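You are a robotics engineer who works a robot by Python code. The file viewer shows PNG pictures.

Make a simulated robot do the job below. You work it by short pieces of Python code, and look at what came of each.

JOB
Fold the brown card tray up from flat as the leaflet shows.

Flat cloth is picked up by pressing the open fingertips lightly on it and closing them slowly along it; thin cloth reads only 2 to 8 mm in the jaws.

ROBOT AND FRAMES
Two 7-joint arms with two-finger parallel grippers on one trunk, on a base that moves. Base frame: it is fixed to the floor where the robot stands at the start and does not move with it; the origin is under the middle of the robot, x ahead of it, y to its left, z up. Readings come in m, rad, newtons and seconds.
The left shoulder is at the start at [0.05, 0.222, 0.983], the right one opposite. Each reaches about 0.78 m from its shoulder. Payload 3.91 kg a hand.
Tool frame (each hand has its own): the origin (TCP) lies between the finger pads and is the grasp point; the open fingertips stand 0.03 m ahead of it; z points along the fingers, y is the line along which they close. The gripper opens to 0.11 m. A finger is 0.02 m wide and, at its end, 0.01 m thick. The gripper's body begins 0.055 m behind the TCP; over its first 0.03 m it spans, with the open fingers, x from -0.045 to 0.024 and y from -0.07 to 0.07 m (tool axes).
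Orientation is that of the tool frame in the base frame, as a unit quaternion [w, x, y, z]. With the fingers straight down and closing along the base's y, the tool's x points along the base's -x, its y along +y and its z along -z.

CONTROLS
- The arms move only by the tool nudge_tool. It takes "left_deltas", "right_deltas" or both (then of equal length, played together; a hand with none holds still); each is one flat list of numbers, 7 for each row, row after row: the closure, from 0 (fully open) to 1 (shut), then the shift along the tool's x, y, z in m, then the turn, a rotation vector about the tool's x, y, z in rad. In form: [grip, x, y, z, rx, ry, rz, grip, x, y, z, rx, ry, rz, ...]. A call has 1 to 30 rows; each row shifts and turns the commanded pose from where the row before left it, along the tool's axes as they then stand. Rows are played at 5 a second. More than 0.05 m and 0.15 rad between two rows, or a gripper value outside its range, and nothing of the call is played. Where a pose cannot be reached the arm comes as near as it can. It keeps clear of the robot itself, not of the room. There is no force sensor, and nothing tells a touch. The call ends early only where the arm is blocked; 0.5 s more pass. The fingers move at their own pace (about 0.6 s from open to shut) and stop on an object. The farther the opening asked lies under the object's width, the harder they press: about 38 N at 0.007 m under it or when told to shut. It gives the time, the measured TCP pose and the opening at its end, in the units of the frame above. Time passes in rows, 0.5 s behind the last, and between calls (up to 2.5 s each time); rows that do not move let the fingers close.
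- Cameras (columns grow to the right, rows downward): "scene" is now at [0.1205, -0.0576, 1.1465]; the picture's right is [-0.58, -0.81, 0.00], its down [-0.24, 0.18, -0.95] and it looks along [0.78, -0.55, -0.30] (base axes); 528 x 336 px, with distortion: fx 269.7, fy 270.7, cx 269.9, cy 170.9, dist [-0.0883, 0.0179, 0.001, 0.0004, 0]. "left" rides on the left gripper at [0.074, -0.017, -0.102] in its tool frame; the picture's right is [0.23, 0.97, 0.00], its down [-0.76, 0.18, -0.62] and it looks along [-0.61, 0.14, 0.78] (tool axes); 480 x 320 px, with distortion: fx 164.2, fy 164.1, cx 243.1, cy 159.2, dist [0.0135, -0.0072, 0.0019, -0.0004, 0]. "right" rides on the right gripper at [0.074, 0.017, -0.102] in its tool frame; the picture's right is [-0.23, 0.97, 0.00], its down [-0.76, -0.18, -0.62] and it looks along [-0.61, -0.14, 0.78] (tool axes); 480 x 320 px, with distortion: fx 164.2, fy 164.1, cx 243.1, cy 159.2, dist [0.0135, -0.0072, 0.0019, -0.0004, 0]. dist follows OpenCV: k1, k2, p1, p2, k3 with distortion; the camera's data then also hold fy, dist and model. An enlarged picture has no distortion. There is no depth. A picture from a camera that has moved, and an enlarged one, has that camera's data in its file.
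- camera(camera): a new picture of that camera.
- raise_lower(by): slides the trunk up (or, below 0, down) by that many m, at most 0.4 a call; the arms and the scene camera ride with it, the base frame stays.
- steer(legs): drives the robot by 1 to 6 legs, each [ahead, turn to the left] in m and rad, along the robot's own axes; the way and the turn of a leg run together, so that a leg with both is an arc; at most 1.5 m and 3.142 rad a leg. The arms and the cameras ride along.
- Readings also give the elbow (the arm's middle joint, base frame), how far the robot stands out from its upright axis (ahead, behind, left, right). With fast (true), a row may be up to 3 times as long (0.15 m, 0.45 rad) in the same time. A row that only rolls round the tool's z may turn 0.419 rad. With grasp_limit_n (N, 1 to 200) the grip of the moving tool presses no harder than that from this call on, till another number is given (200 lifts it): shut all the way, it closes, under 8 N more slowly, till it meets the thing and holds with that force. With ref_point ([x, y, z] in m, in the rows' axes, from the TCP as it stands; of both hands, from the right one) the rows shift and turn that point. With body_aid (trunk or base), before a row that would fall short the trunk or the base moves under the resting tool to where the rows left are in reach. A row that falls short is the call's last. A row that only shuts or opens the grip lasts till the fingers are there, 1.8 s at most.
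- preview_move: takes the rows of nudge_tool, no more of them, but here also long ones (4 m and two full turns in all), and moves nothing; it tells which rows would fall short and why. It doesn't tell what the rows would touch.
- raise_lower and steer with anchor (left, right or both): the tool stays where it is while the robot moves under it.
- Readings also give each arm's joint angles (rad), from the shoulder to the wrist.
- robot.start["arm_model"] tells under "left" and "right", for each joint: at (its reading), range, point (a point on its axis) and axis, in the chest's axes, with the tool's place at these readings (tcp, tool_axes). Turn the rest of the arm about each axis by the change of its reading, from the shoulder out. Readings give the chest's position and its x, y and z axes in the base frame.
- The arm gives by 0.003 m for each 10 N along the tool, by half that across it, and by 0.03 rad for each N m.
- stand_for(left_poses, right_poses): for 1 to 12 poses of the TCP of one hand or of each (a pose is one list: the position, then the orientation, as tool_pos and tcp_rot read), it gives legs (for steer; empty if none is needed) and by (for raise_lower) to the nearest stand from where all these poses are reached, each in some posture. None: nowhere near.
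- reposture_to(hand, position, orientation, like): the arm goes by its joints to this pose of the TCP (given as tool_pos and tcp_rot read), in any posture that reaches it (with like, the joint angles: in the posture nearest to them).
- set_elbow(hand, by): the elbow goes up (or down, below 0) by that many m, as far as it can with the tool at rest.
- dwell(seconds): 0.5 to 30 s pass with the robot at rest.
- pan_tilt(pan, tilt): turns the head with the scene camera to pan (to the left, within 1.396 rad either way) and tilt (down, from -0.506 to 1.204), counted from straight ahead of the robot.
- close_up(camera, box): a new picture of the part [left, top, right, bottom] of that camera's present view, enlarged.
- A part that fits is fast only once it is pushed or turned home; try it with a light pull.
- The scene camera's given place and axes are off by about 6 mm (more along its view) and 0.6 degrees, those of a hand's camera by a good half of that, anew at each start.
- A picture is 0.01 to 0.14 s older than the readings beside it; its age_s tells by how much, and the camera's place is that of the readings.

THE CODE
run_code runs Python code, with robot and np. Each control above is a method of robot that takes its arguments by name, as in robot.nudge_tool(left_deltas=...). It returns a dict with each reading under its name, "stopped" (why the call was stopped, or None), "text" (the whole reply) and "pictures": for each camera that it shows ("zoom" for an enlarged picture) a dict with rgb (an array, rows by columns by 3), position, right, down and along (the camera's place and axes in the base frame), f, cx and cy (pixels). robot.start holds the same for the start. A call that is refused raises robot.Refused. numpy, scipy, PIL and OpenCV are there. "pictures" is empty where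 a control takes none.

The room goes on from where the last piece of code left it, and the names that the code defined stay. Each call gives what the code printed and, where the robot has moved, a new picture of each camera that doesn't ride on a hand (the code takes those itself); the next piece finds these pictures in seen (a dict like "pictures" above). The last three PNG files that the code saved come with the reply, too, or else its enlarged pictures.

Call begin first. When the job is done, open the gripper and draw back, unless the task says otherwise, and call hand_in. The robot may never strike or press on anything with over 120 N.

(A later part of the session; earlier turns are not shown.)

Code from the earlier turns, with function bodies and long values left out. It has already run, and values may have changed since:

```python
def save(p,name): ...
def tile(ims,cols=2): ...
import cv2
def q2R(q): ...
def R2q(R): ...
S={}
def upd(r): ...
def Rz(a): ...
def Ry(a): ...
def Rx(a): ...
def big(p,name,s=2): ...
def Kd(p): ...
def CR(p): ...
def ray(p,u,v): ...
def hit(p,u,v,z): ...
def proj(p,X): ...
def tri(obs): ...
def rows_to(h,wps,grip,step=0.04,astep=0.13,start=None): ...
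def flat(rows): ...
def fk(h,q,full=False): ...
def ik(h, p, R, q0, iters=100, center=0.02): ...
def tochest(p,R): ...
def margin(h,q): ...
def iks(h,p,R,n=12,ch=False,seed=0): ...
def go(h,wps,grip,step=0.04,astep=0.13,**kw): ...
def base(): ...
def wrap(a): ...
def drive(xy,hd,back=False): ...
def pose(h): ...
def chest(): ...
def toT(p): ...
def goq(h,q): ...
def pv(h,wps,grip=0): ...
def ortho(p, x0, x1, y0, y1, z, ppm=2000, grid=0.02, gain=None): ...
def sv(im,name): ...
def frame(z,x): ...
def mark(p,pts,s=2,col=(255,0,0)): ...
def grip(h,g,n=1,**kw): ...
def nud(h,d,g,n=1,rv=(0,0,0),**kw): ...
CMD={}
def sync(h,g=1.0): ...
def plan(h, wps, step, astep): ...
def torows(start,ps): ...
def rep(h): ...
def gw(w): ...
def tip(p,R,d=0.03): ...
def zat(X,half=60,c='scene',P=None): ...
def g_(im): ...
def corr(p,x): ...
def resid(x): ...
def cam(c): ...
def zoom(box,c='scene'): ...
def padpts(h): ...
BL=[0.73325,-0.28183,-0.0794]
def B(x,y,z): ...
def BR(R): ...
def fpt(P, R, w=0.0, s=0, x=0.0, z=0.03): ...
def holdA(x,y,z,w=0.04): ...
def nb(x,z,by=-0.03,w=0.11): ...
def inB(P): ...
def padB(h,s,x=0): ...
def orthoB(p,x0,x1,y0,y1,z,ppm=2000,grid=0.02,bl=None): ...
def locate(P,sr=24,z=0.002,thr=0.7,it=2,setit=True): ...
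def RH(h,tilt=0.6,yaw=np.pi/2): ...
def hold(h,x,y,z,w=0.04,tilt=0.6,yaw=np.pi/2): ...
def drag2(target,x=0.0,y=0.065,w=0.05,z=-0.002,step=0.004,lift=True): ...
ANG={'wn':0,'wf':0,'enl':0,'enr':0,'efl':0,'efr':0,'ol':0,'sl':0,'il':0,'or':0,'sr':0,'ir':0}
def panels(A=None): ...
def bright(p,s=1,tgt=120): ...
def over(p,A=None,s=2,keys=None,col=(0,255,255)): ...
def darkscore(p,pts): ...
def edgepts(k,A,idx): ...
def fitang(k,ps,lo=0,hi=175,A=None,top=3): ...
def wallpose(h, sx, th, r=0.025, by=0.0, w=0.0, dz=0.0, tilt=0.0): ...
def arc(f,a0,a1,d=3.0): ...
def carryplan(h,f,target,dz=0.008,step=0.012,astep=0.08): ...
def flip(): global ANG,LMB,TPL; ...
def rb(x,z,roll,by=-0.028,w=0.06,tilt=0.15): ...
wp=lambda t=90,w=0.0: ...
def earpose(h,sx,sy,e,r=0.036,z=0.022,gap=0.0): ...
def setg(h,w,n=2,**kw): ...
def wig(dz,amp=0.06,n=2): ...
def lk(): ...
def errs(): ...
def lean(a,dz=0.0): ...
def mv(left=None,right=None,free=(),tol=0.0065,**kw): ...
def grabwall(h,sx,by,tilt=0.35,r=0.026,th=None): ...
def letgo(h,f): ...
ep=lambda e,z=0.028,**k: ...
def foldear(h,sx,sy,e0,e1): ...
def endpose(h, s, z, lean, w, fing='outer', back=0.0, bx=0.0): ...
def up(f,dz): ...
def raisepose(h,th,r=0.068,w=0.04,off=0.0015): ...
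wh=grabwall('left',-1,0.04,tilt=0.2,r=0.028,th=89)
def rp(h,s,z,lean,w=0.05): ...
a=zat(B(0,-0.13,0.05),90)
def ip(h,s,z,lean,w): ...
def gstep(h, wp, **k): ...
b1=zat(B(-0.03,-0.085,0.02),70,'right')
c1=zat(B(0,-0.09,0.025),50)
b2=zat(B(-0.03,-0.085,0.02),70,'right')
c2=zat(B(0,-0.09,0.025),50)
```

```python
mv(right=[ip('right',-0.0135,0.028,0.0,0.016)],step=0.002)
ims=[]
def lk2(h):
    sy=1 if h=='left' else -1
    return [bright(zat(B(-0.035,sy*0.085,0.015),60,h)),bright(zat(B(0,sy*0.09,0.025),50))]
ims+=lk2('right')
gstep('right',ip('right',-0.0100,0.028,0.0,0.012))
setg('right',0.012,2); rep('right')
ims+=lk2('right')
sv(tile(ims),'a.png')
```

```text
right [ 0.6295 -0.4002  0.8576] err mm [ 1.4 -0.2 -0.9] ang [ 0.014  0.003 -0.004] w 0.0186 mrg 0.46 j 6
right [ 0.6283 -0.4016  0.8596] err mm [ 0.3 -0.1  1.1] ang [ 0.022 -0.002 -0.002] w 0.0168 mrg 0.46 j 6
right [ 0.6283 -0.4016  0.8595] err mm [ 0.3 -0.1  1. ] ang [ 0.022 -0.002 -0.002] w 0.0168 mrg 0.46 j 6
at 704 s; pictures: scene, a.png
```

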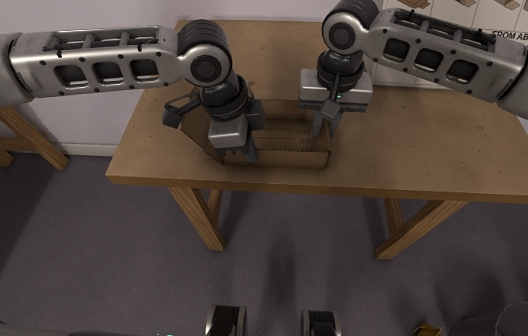

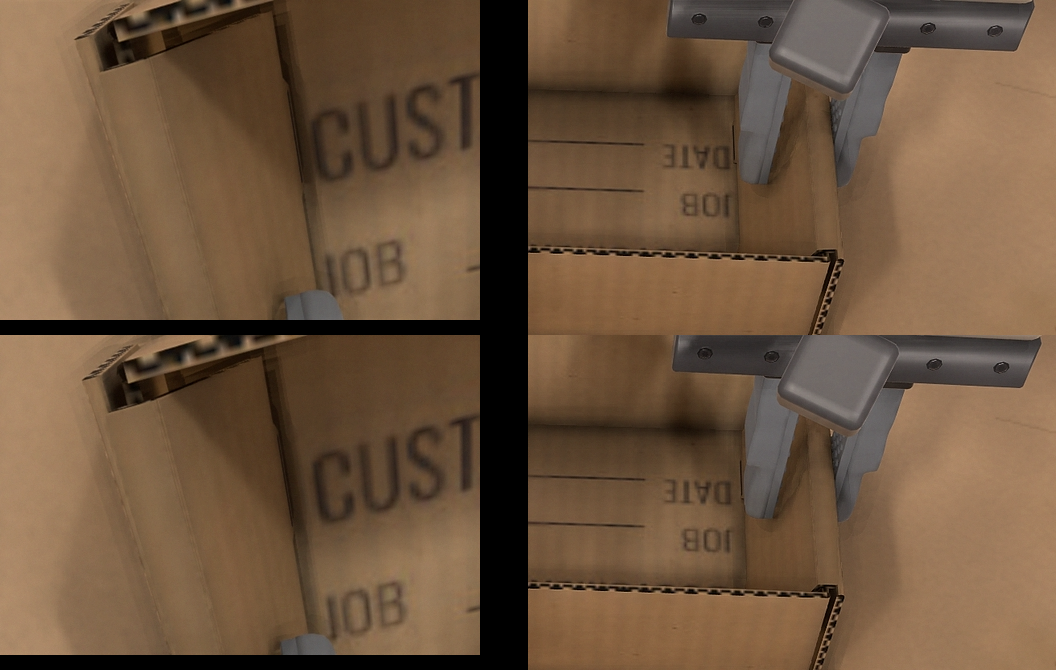

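```python
gstep('right',ip('right',-0.0175,0.028,0.0,0.020),quiet=True)
gstep('right',ip('right',-0.0245,0.026,0.0,0.028),quiet=True)
mv(right=[ip('right',-0.0245,0.020,0.0,0.028)],step=0.002,quiet=True)
gstep('right',ip('right',-0.0275,0.017,0.0,0.0315),quiet=True)
mv(right=[ip('right',-0.0275,0.011,0.0,0.0315)],step=0.002)
ims=lk2('right')
gstep('right',ip('right',-0.0225,0.011,0.0,0.025))
gstep('right',ip('right',-0.0185,0.011,0.0,0.020))
ims+=lk2('right')
gstep('right',ip('right',-0.0145,0.011,0.0,0.016))
ims+=lk2('right')
sv(tile(ims),'a.png')
```

```text
right [ 0.6285 -0.3927  0.8421] err mm [0.5 1.  0.6] ang [ 0.006  0.005 -0.004] w 0.0319 mrg 0.48 j 6
right [ 0.6283 -0.3944  0.8422] err mm [0.2 1.1 0.7] ang [ 0.008  0.003 -0.   ] w 0.0252 mrg 0.48 j 6
right [ 0.6283 -0.3953  0.8416] err mm [0.3 1.7 0.1] ang [ 0.006  0.001 -0.   ] w 0.0216 mrg 0.48 j 6
right [ 0.6283 -0.3973  0.8429] err mm [0.2 1.7 1.4] ang [0.016 0.002 0.002] w 0.0187 mrg 0.49 j 6
at 712 s; pictures: scene, a.png
```

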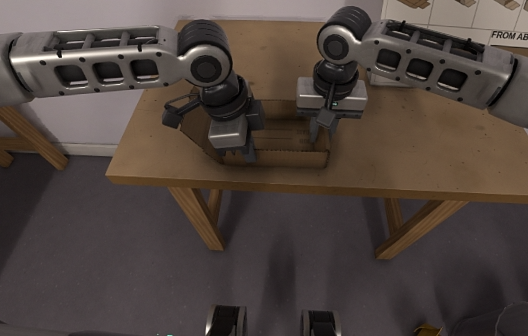

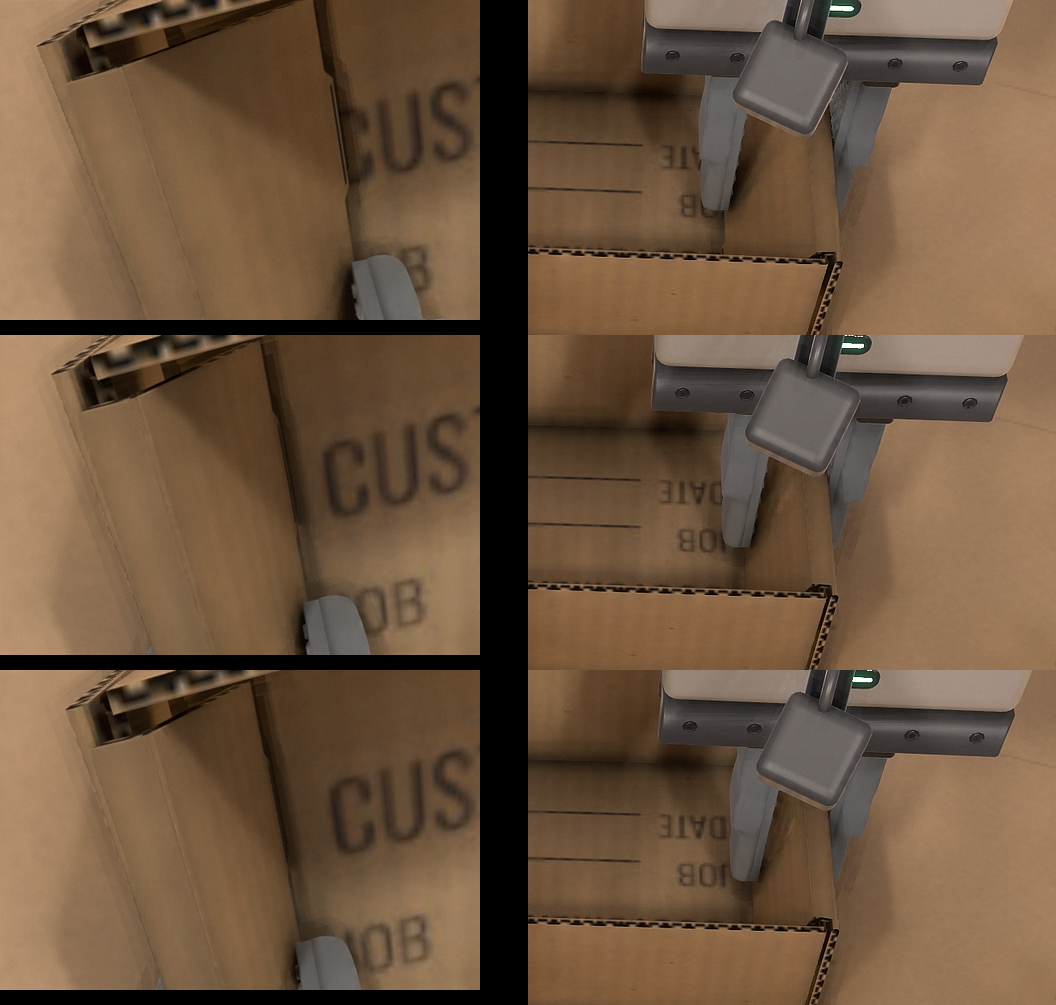

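```python
gstep('right',ip('right',-0.0115,0.0125,0.03,0.012)); setg('right',0.012,1); rep('right')
ims=lk2('right')
gstep('right',ip('right',-0.0080,0.013,0.03,0.008)); setg('right',0.008,1); rep('right'); rep('left')
ims+=lk2('right')
sv(tile(ims),'a.png')
```

```text
right [ 0.6285 -0.4006  0.8426] err mm [ 0.4  0.3 -0.2] ang [-0.004  0.    -0.   ] w 0.0124 mrg 0.5 j 6
right [ 0.6284 -0.4005  0.8424] err mm [ 0.4  0.4 -0.4] ang [-0.004  0.     0.002] w 0.0131 mrg 0.49 j 6
right [ 0.6293 -0.4038  0.8426] err mm [ 1.2 -1.4 -0.8] ang [-0.008 -0.002 -0.   ] w 0.0096 mrg 0.49 j 6
right [ 0.6293 -0.4038  0.8427] err mm [ 1.2 -1.4 -0.7] ang [-0.008 -0.002 -0.   ] w 0.0096 mrg 0.49 j 6
left [ 0.5633 -0.262   0.8585] err mm [-1.4  0.9 -0.4] ang [ 0.001 -0.001  0.001] w 0.0017 mrg 0.65 j 4
at 714 s; pictures: scene, a.png
```

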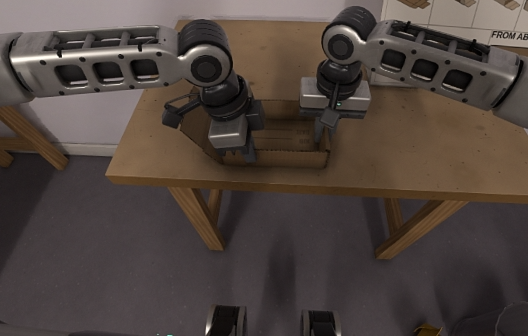

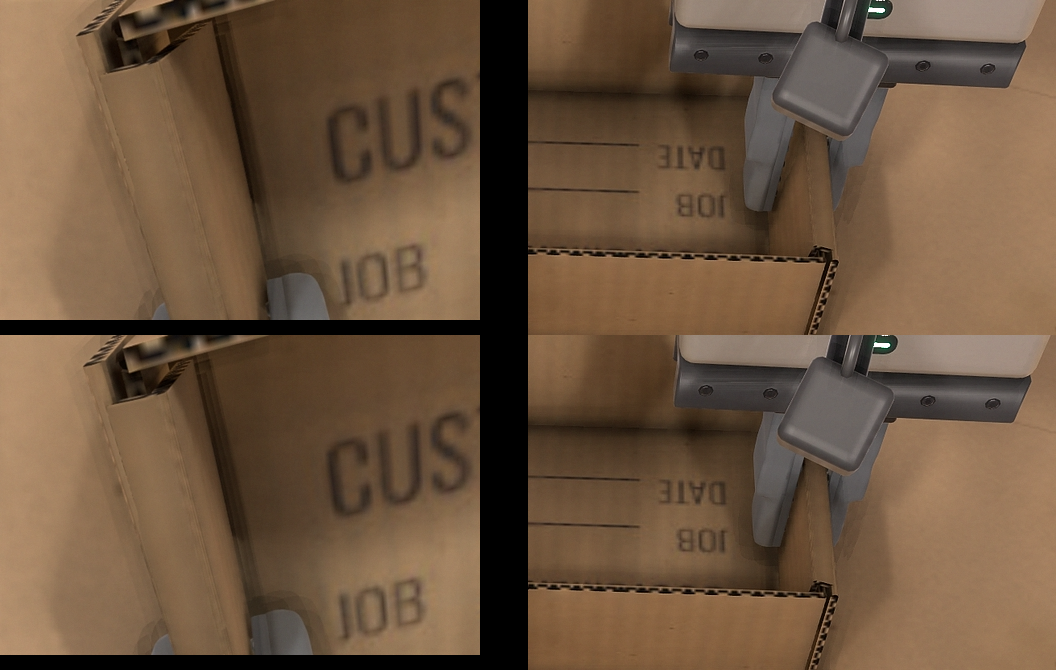

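```python
mv(right=[ip('right',-0.0075,0.012,0.0,0.008)],astep=0.015)
print(setg('right',0.004,3)); rep('right')
ims=lk2('right')
print(setg('right',0.013,2)); print(setg('right',0.018,2)); ims+=lk2('right')
print(setg('right',0.03,2)); ims+=lk2('right')
sv(tile(ims),'a.png')
```

```text
right [ 0.6294 -0.4032  0.8428] err mm [ 1.3 -1.2  0.3] ang [ 0.    -0.002  0.006] w 0.0096 mrg 0.48 j 6
0.0087
right [ 0.6291 -0.4033  0.8424] err mm [ 1.  -1.3 -0.1] ang [-0.  0. -0.] w 0.0087 mrg 0.47 j 6
0.013
0.018
0.0296
at 718 s; pictures: scene, a.png
```

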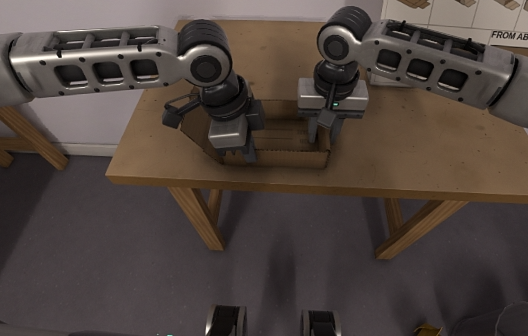

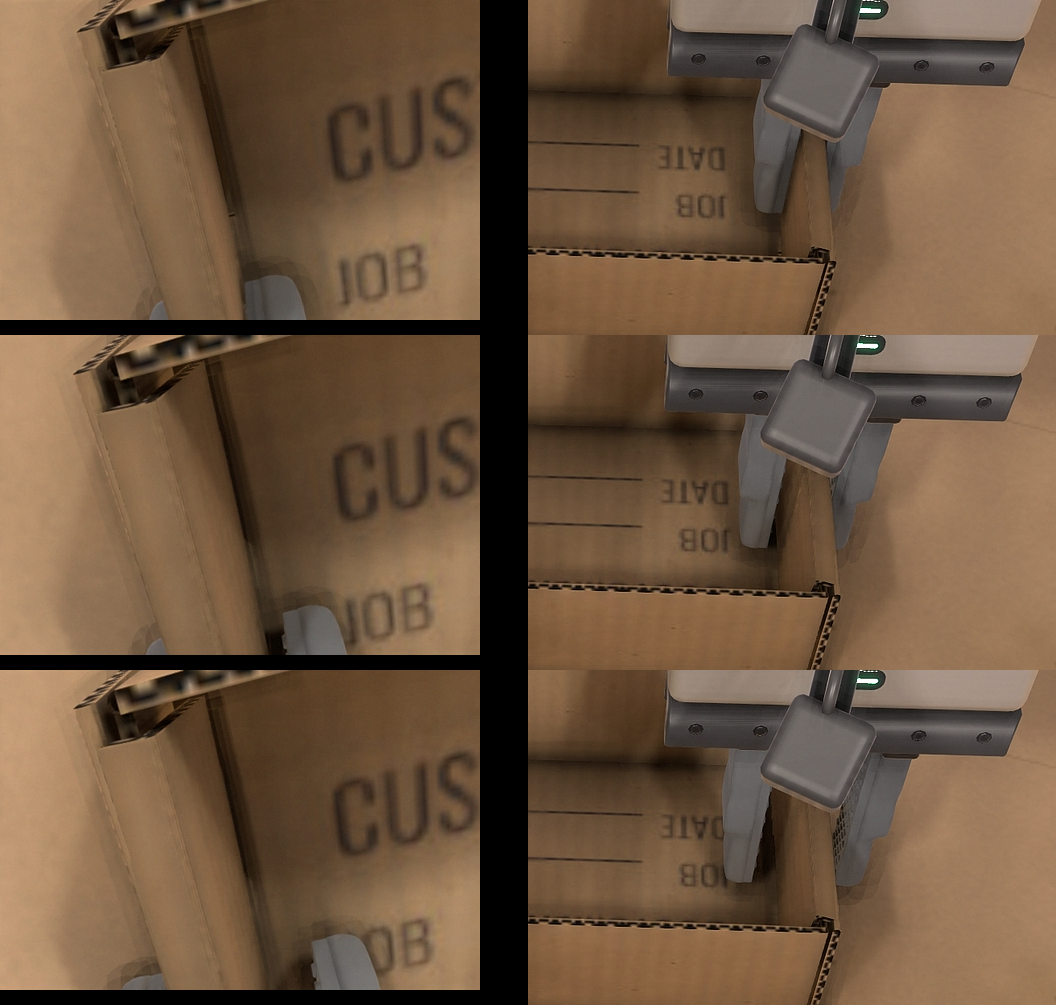

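```python
p,R=CMD['right']; mv(right=[(p+[0,0,0.075],R)],step=0.012,free='r',quiet=True)
mv(right=[(B(-0.03,-0.17,0.17),RH('right',0.3))],free='r',quiet=True)
ANG.update({'or':88,'sr':88,'ir':92})
letgo('left',wh)
setg('left',0.05)
mv(left=[(B(-0.04,0.07,0.21),RH('left',0.2)),rp('left',0.12,0.17,0.9),rp('left',0.125,0.11,0.9)],free='l',quiet=True)
d=zat(B(0,0,0),130); locate(d)
sv(over(d),'b.png')
for k in('wn','wf'): fitang(k,[d],60,120)
wh=grabwall('right',-1,-0.04,tilt=0.2,r=0.028,th=89)
mv(left=[rp('left',0.105,0.075,0.9),rp('left',0.072,0.062,0.9)],step=0.01,free='l')
a=zat(B(0,0.13,0.05),90)
mv(left=[rp('left',*x) for x in[(0.054,0.074,0.9),(0.040,0.083,0.7),(0.024,0.089,0.5),(0.008,0.092,0.35),(-0.008,0.092,0.25),(-0.020,0.089,0.25)]],step=0.005,astep=0.06)
mv(left=[rp('left',*x) for x in[(-0.030,0.082,0.25),(-0.038,0.073,0.25),(-0.042,0.066,0.25)]],step=0.004)
b2=cam('left'); c2=zat(B(0,0.1,0.05),70)
sv(tile([bright(a),bright(cam('right')),bright(b2),bright(c2)]),'a.png')
```

```text
blank [ 0.6262 -0.3077  0.0099] n 6 scale 1.0
wn [(88, 0.213), (60, -0.002), (73, -0.003)]
wf [(87, 0.261), (107, 0.007), (60, -0.012)]
wall grip 0.002
left [ 0.6244 -0.0937  0.8555] err mm [ 0.3 -0.6  1.8] ang [ 0.002 -0.003  0.003] w 0.0502 mrg 0.57 j 5
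left [ 0.6257 -0.1877  0.9093] err mm [ 0.7  1.4 -0.6] ang [ 0.007 -0.     0.003] w 0.0495 mrg 0.74 j 6
left [ 0.624  -0.2117  0.8879] err mm [-1.2 -0.6  1. ] ang [ 0.001 -0.001  0.003] w 0.0496 mrg 0.82 j 6
at 746 s; pictures: scene, b.png, a.png
```

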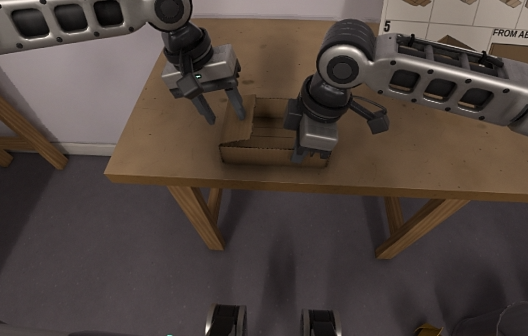

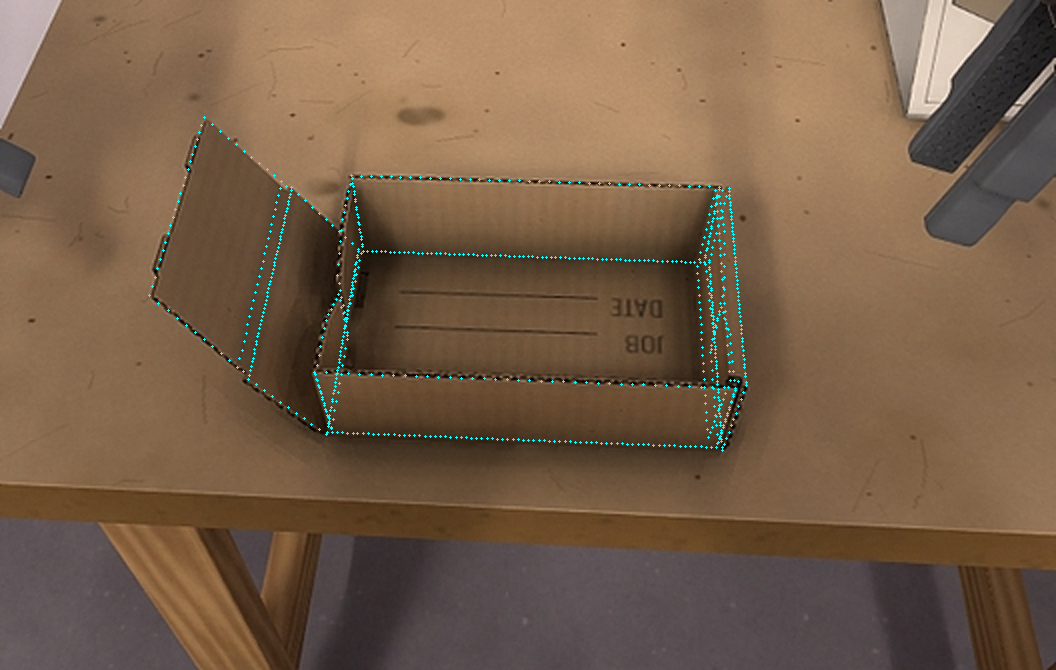

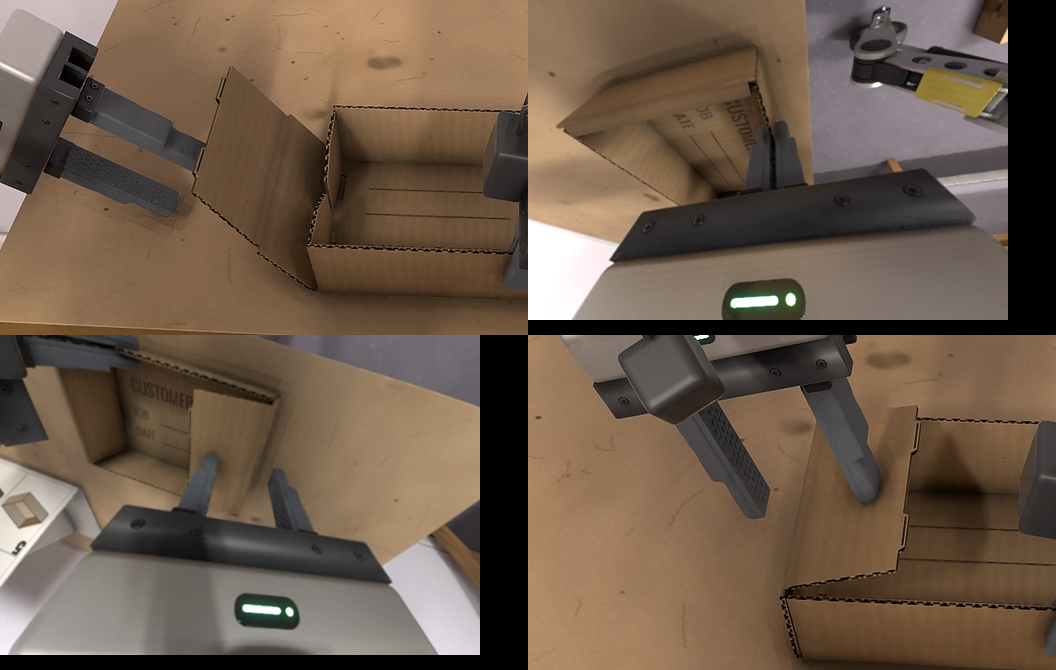

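```python
h='left'
mv(left=[ip(h,-0.034,0.057,0.25,0.05)],step=0.003,quiet=True)
gstep(h,ip(h,-0.0345,0.055,0.23,0.045),quiet=True)
gstep(h,ip(h,-0.035,0.052,0.2,0.040))
mv(left=[ip(h,-0.036,0.045,0.12,0.040)],step=0.003,astep=0.03)
ims=[bright(cam(h)),bright(zat(B(0,0.1,0.05),70))]
gstep(h,ip(h,-0.033,0.040,0.08,0.036),quiet=True)
mv(left=[ip(h,-0.033,0.035,0.03,0.036)],step=0.003,astep=0.03)
mv(left=[ip(h,-0.0325,0.024,0.0,0.036)],step=0.003,astep=0.03)
gstep(h,ip(h,-0.0280,0.020,0.0,0.0315),quiet=True)
mv(left=[ip(h,-0.0275,0.011,0.0,0.0315)],step=0.002)
ims+=lk2(h)
gstep(h,ip(h,-0.0225,0.011,0.0,0.025))
gstep(h,ip(h,-0.0185,0.011,0.0,0.020))
ims+=lk2(h)
sv(tile(ims),'a.png')
```

```text
left [ 0.626  -0.2194  0.8791] err mm [0.7 0.5 1.2] ang [-0.001  0.001  0.001] w 0.0402 mrg 0.8 j 6
left [ 0.6245 -0.2229  0.8736] err mm [-0.8  0.1  0.7] ang [ 0.002 -0.002  0.004] w 0.0397 mrg 0.75 j 6
left [ 0.6258 -0.2246  0.8658] err mm [ 0.5 -0.1  0.9] ang [-0.    -0.001 -0.   ] w 0.0361 mrg 0.7 j 6
left [ 0.6254 -0.2249  0.8552] err mm [0.  0.  0.7] ang [ 0.    -0.002 -0.002] w 0.0361 mrg 0.7 j 6
left [ 0.6244 -0.2221  0.8433] err mm [-1.   0.   1.8] ang [-0.002 -0.002 -0.002] w 0.0313 mrg 0.72 j 6
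left [ 0.6259 -0.2209  0.842 ] err mm [ 0.6 -0.5  0.5] ang [ 0.002 -0.002 -0.002] w 0.0402 mrg 0.72 j 6
left [ 0.6262 -0.2169  0.8425] err mm [1. 2. 1.] ang [-0.008 -0.003 -0.002] w 0.0219 mrg 0.72 j 6
at 757 s; pictures: scene, a.png
```

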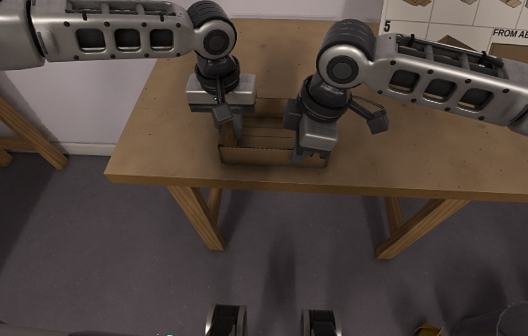

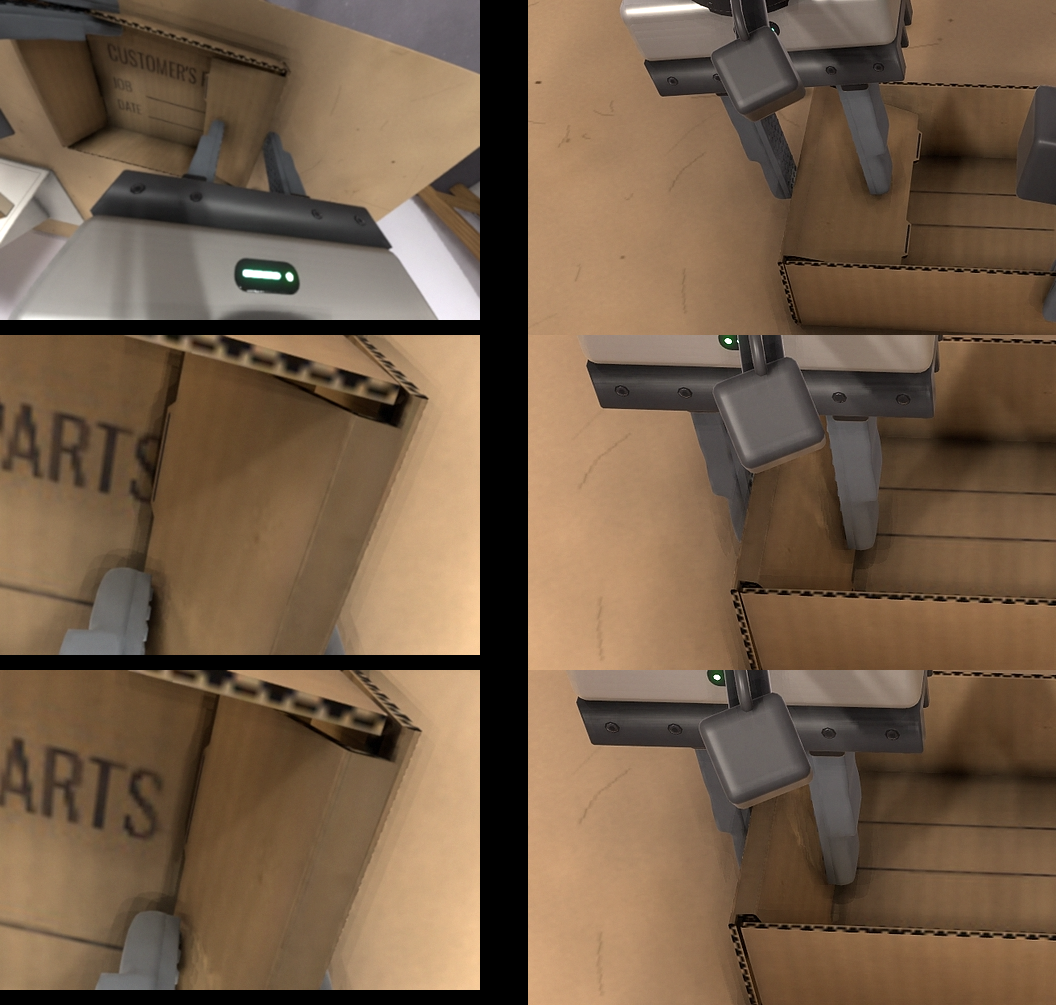

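```python
gstep(h,ip(h,-0.0150,0.0115,0.01,0.016)); 
gstep(h,ip(h,-0.0115,0.0125,0.03,0.012)); print(setg(h,0.012,1))
ims=lk2(h)
gstep(h,ip(h,-0.0080,0.013,0.03,0.008)); print(setg(h,0.008,1))
if S['left_gripper_width']<0.0115:
    mv(left=[ip(h,-0.0075,0.012,0.0,0.008)],astep=0.015)
    print(setg(h,0.004,3)); ims+=lk2(h)
    print(setg(h,0.013,2)); print(setg(h,0.018,2)); print(setg(h,0.03,2))
ims+=lk2(h)
sv(tile(ims),'a.png')
```

```text
left [ 0.6264 -0.2157  0.8418] err mm [ 1.2  1.4 -0.1] ang [-0.01  -0.002 -0.002] w 0.0174 mrg 0.73 j 6
left [ 0.6265 -0.2149  0.8441] err mm [1.3 0.1 1.3] ang [ 0.006 -0.004 -0.004] w 0.013 mrg 0.73 j 6
0.013
left [ 0.627  -0.2125  0.8421] err mm [ 1.7  1.  -1.3] ang [ 0.008  0.    -0.004] w 0.0098 mrg 0.73 j 6
0.0098
left [ 0.6268 -0.2129  0.8419] err mm [ 1.6  1.  -0.6] ang [-0.006 -0.003 -0.002] w 0.0098 mrg 0.72 j 6
0.0088
0.0135
0.0177
0.0298
at 764 s; pictures: scene, a.png
```

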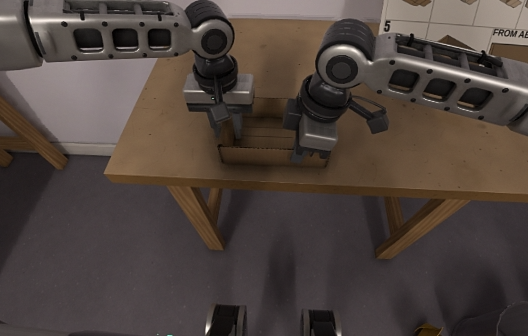

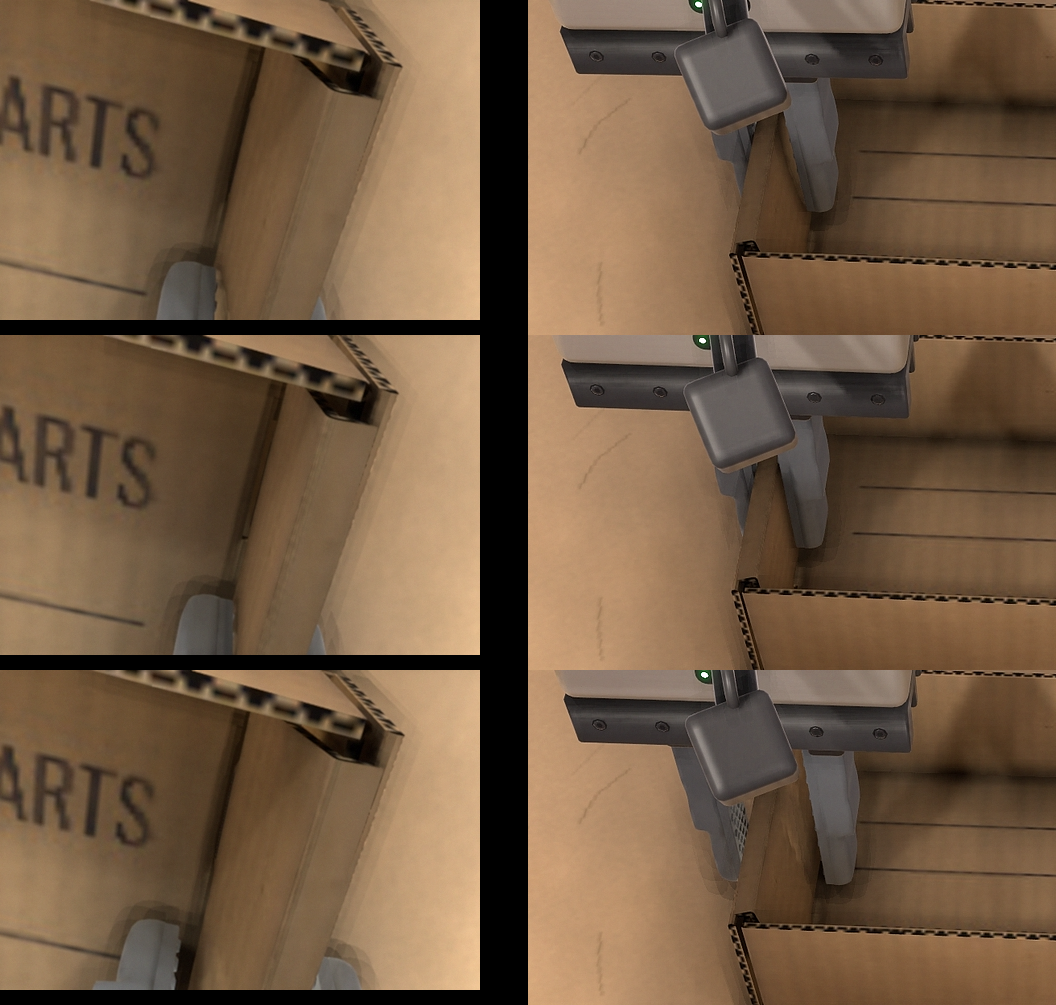

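```python
p,R=CMD['left']; mv(left=[(p+[0,0,0.075],R)],step=0.012,free='l',quiet=True)
letgo('right',wh)
mv(left=[(B(0,0.25,0.16),RH('left',0.3))],right=[(B(0,-0.08,0.17),RH('right',0.3))],free='lr',quiet=True)
setg('left',0.11); setg('right',0.11)
def inspect(h):
    sy=-1 if h=='left' else 1
    mv(**{h:[(B(0,sy*0.075,0.125),RH(h,0.35))]},free='lr',quiet=True)
    P=cam(h); z=zat(B(0,sy*0.088,0.012),62,h,P)
    mv(**{h:[(B(0,-sy*0.25,0.16),RH(h,0.3))]},free='lr',quiet=True)
    return P,z
PL_,zl=inspect('right'); PR_,zr=inspect('left')
d=zat(B(0,0,0.02),75); locate(d)
sv(tile([bright(zl,2),bright(zr,2)],1),'a.png'); sv(bright(d,2),'b.png')
```

```text
blank [ 0.6253 -0.3078  0.0063] n 5 scale 0.996
at 783 s; pictures: scene, a.png, b.png
```

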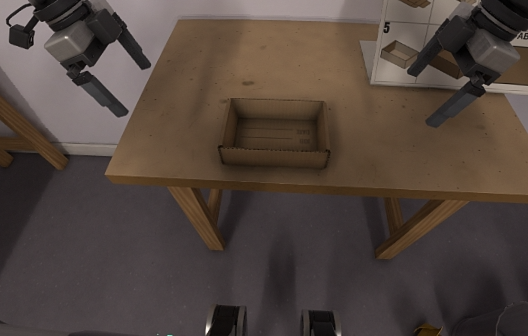

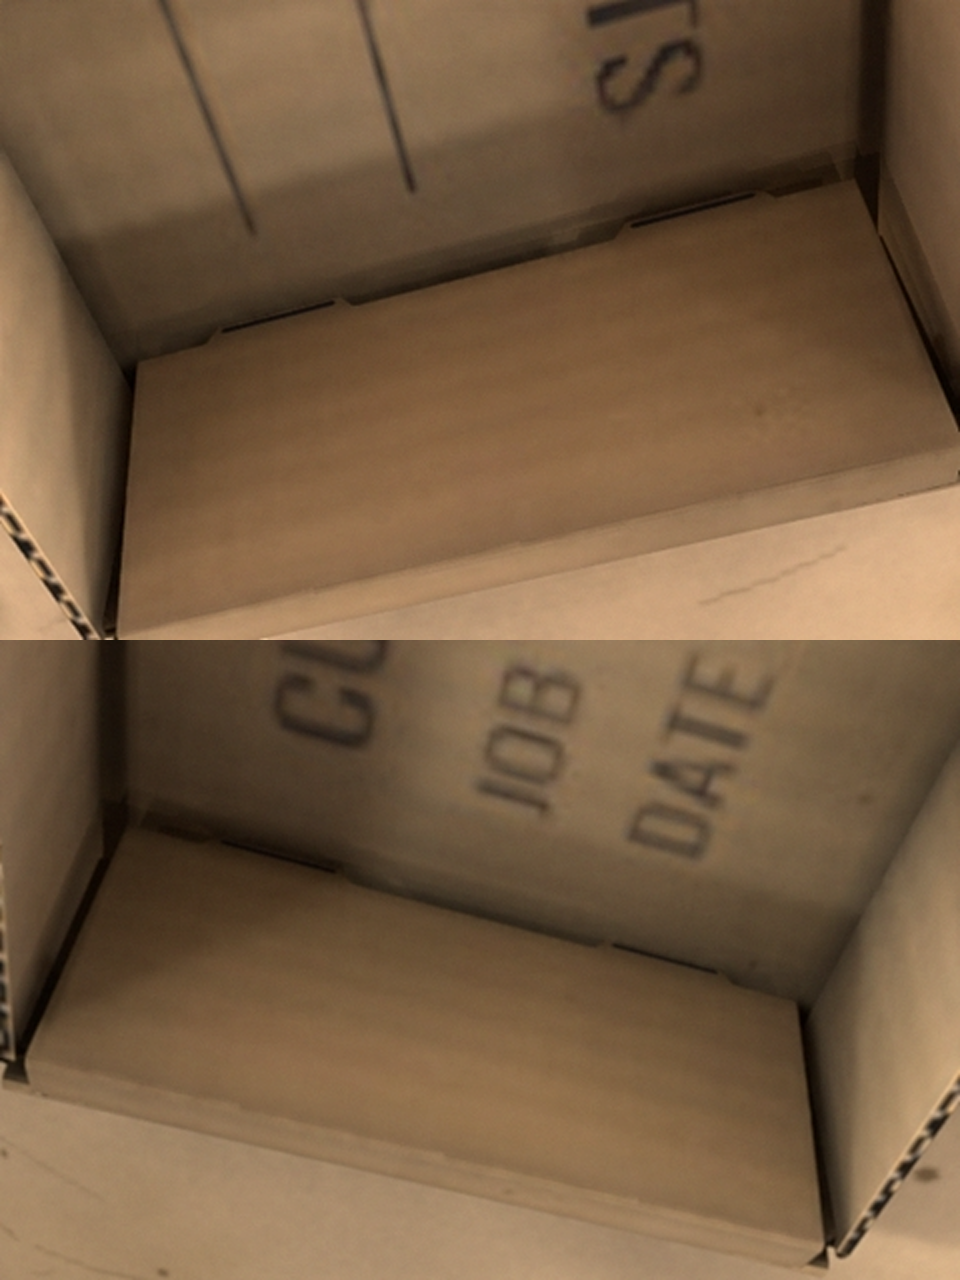

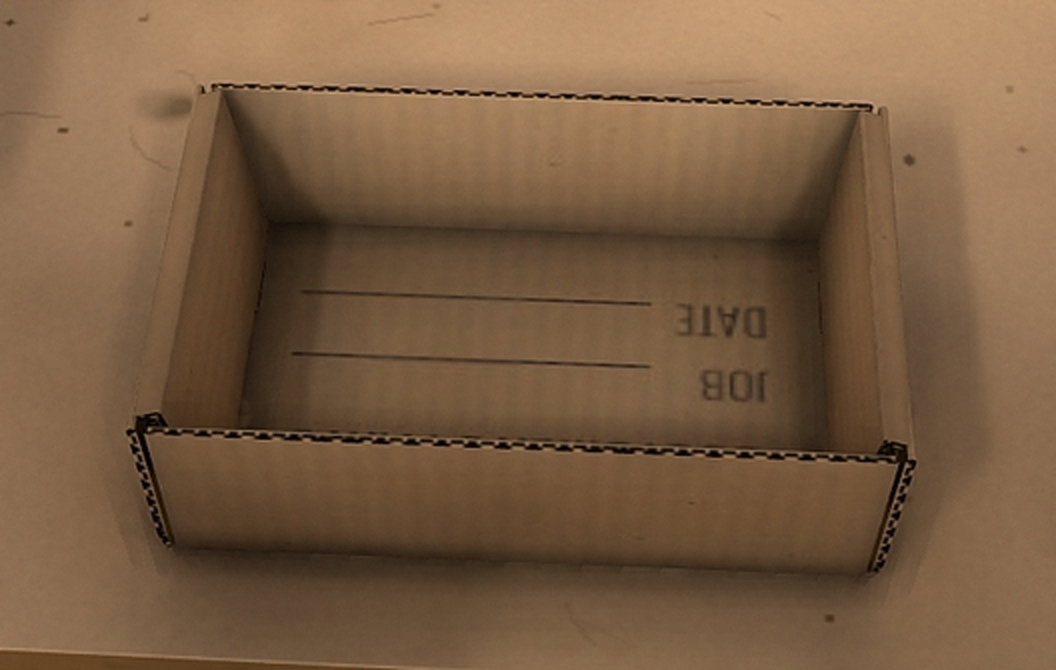

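```python
def slotview(z,sy,P=None):
    bl=locate(P if P is not None else z,setit=False,sr=14) or BL
    y0,y1=(0.06,0.11) if sy>0 else (-0.11,-0.06)
    im=orthoB(z,-0.065,0.065,y0,y1,0.002,ppm=8000,grid=None,bl=bl)
    for sx in(1,-1):
        pts=[(int((y1-sy*y)*8000),int((0.065-sx*x)*8000)) for x,y in((0.0194,0.0889),(0.0454,0.0889),(0.0454,0.0939),(0.0194,0.0939))]
        cv2.polylines(im,[np.array(pts)],True,(0,255,255),1)
    return im
sv(tile([slotview(zl,1,PL_),slotview(zr,-1,PR_)]),'a.png')
```

```text
blank [ 0.6243 -0.3073 -0.0059] n 3 scale 0.995
blank [ 0.625  -0.3063  0.0035] n 6 scale 0.996
at 783 s; pictures: a.png
```

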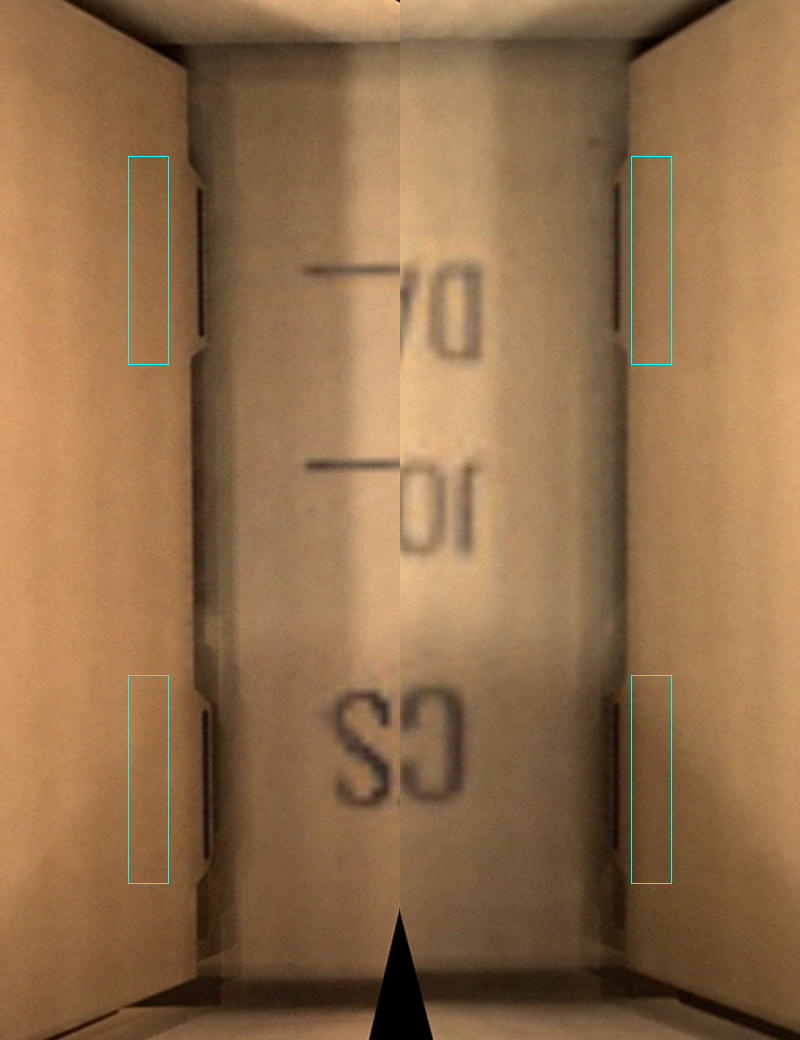

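```python
def cp(h,z,w,s=-0.0032,bx=0.0,lean=0.0): return endpose(h,s+w/2,z,lean,w,'outer',bx=bx)
h='left'
setg(h,0.034)
mv(left=[cp(h,0.10,0.034),cp(h,0.07,0.034)],free='l',quiet=True)
mv(left=[cp(h,0.018,0.034)],step=0.008)
print(setg(h,0.018,2),setg(h,0.012,2),setg(h,0.007,2))
ims=lk2(h)
for z in(0.015,0.012,0.010,0.008):
    mv(left=[cp(h,z,0.007)],step=0.002,tol=0.0105)
ims+=lk2(h)
sv(tile(ims),'a.png')
```

```text
left [ 0.6247 -0.2133  0.8486] err mm [-0.1  0.4  0.1] ang [ 0.     0.    -0.003] w 0.0342 mrg 0.65 j 6
0.0185 0.0116 0.0088
left [ 0.6248 -0.2131  0.849 ] err mm [0.1 0.6 3.5] ang [ 0.002  0.    -0.005] w 0.0088 mrg 0.65 j 6
left [ 0.6249 -0.2132  0.8488] err mm [0.1 0.5 6.3] ang [ 0.002 -0.002 -0.003] w 0.0089 mrg 0.65 j 6
left [ 0.6253 -0.2129  0.8467] err mm [0.6 0.8 6.2] ang [ 0.004 -0.002 -0.003] w 0.0092 mrg 0.65 j 6
left [ 0.6253 -0.2129  0.8465] err mm [0.6 0.8 8. ] ang [ 0.002 -0.002 -0.003] w 0.0094 mrg 0.65 j 6
at 801 s; pictures: scene, a.png
```

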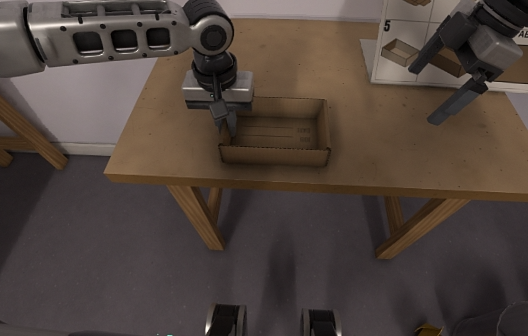

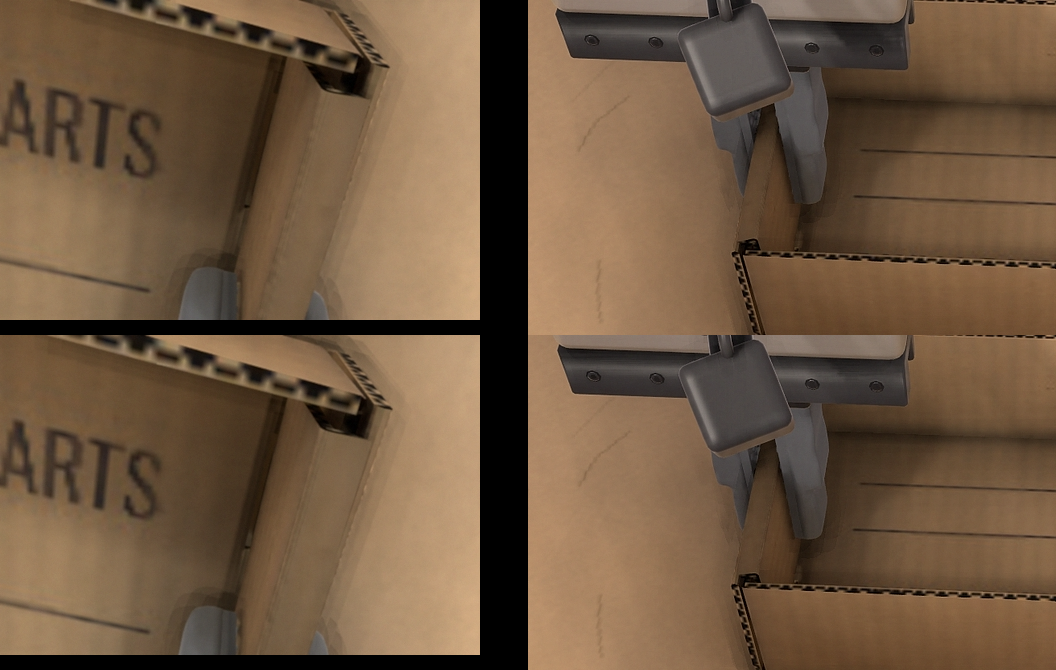

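```python
print(setg(h,0.011,2)); rep(h); print(setg(h,0.016,2)); print(setg(h,0.03,2)); rep(h)
ims=lk2(h)
mv(left=[cp(h,0.08,0.03)],step=0.012,free='l',quiet=True)
mv(left=[(B(0,0.25,0.16),RH('left',0.3))],free='lr',quiet=True); setg('left',0.11)
PL_,zl=inspect('right')
sv(tile(ims),'a.png'); sv(tile([bright(zl,2),slotview(zl,1,PL_)]),'b.png')
```

```text
0.0111
left [ 0.6241 -0.2124  0.8403] err mm [-0.6  1.3  1.8] ang [ 0.004 -0.002 -0.003] w 0.0111 mrg 0.67 j 6
0.0163
0.03
left [ 0.6241 -0.2124  0.8407] err mm [-0.6  1.3  2.2] ang [ 0.004 -0.004 -0.003] w 0.03 mrg 0.67 j 6
blank [ 0.6254 -0.3079  0.0036] n 4 scale 0.998
at 815 s; pictures: scene, a.png, b.png
```

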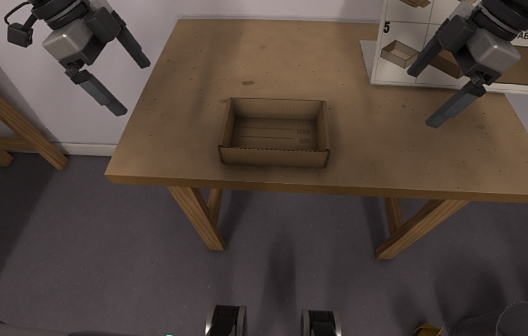

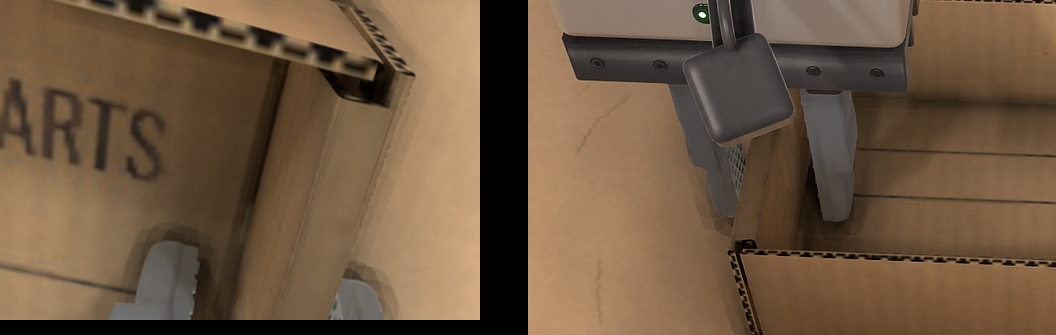

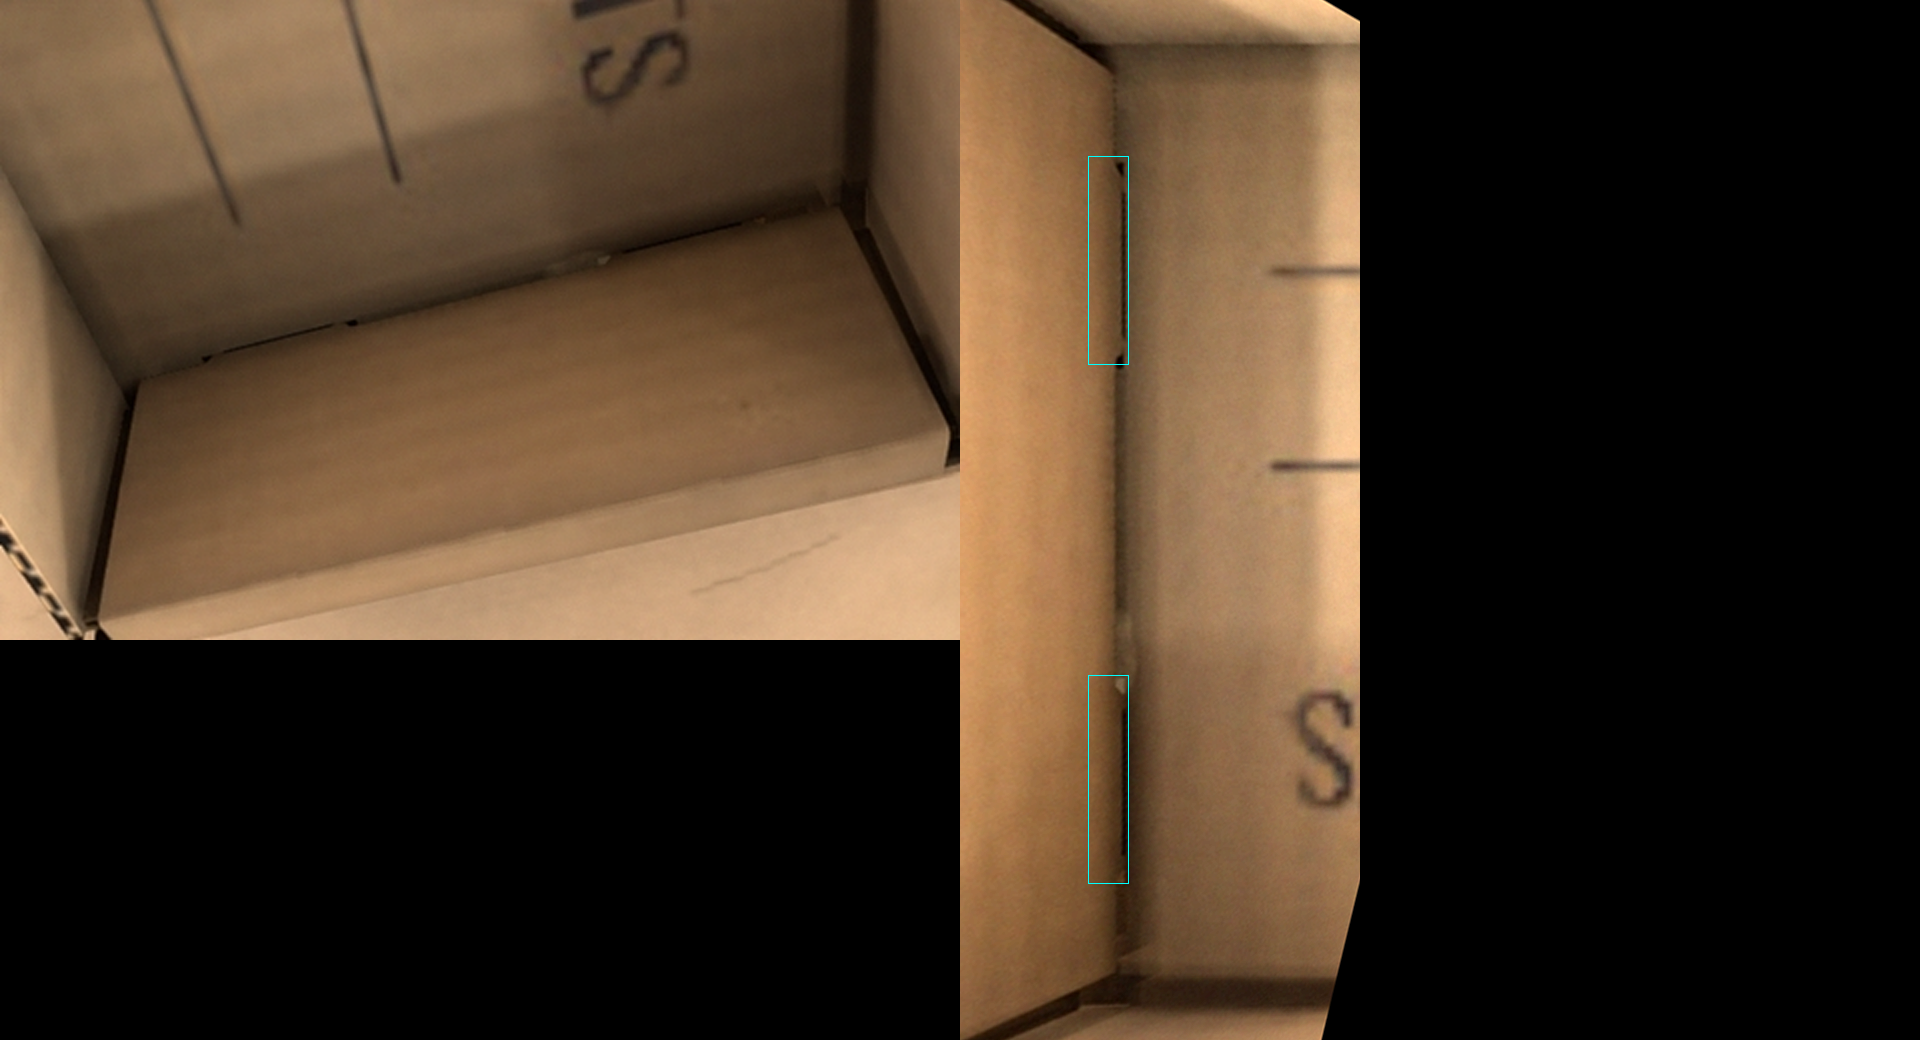

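```python
h='right'
setg(h,0.034)
mv(right=[cp(h,0.11,0.034),cp(h,0.07,0.034)],free='r',quiet=True)
mv(right=[cp(h,0.018,0.034)],step=0.008)
print(setg(h,0.018,2),setg(h,0.012,2),setg(h,0.007,2))
for z in(0.015,0.012,0.010,0.008):
    mv(right=[cp(h,z,0.007)],step=0.002,tol=0.0115)
print(setg(h,0.011,2)); rep(h); print(setg(h,0.016,2)); print(setg(h,0.03,2)); rep(h)
mv(right=[cp(h,0.08,0.03)],step=0.012,free='r',quiet=True)
mv(right=[(B(0,-0.25,0.16),RH('right',0.3))],free='lr',quiet=True); setg('right',0.11)
PR_,zr=inspect('left')
sv(tile([bright(zr,2),slotview(zr,-1,PR_)]),'b.png')
```

```text
right [ 0.6255 -0.4035  0.8506] err mm [-0.5 -1.7  2.1] ang [ 0.    -0.    -0.005] w 0.0342 mrg 0.42 j 6
0.0179 0.0125 0.009
right [ 0.6258 -0.4019  0.849 ] err mm [-0.2 -0.   3.5] ang [-0.     0.    -0.005] w 0.009 mrg 0.42 j 6
right [ 0.6258 -0.4019  0.8488] err mm [-0.2 -0.   6.3] ang [-0.     0.    -0.005] w 0.0093 mrg 0.42 j 6
right [ 0.6258 -0.4019  0.8487] err mm [-0.2 -0.   8.2] ang [-0.     0.    -0.003] w 0.0092 mrg 0.42 j 6
right [ 0.6257 -0.4018  0.8486] err mm [-0.2  0.1 10.1] ang [ 0.    -0.002 -0.005] w 0.0092 mrg 0.42 j 6
0.011
right [ 0.6265 -0.401   0.8394] err mm [0.6 0.8 0.9] ang [-0.002 -0.    -0.003] w 0.011 mrg 0.44 j 6
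0.0161
0.0299
right [ 0.6266 -0.4011  0.8396] err mm [0.7 0.8 1.1] ang [-0.002 -0.    -0.003] w 0.0299 mrg 0.44 j 6
blank [ 0.6264 -0.3052  0.0056] n 6 scale 0.993
at 840 s; pictures: scene, b.png
```

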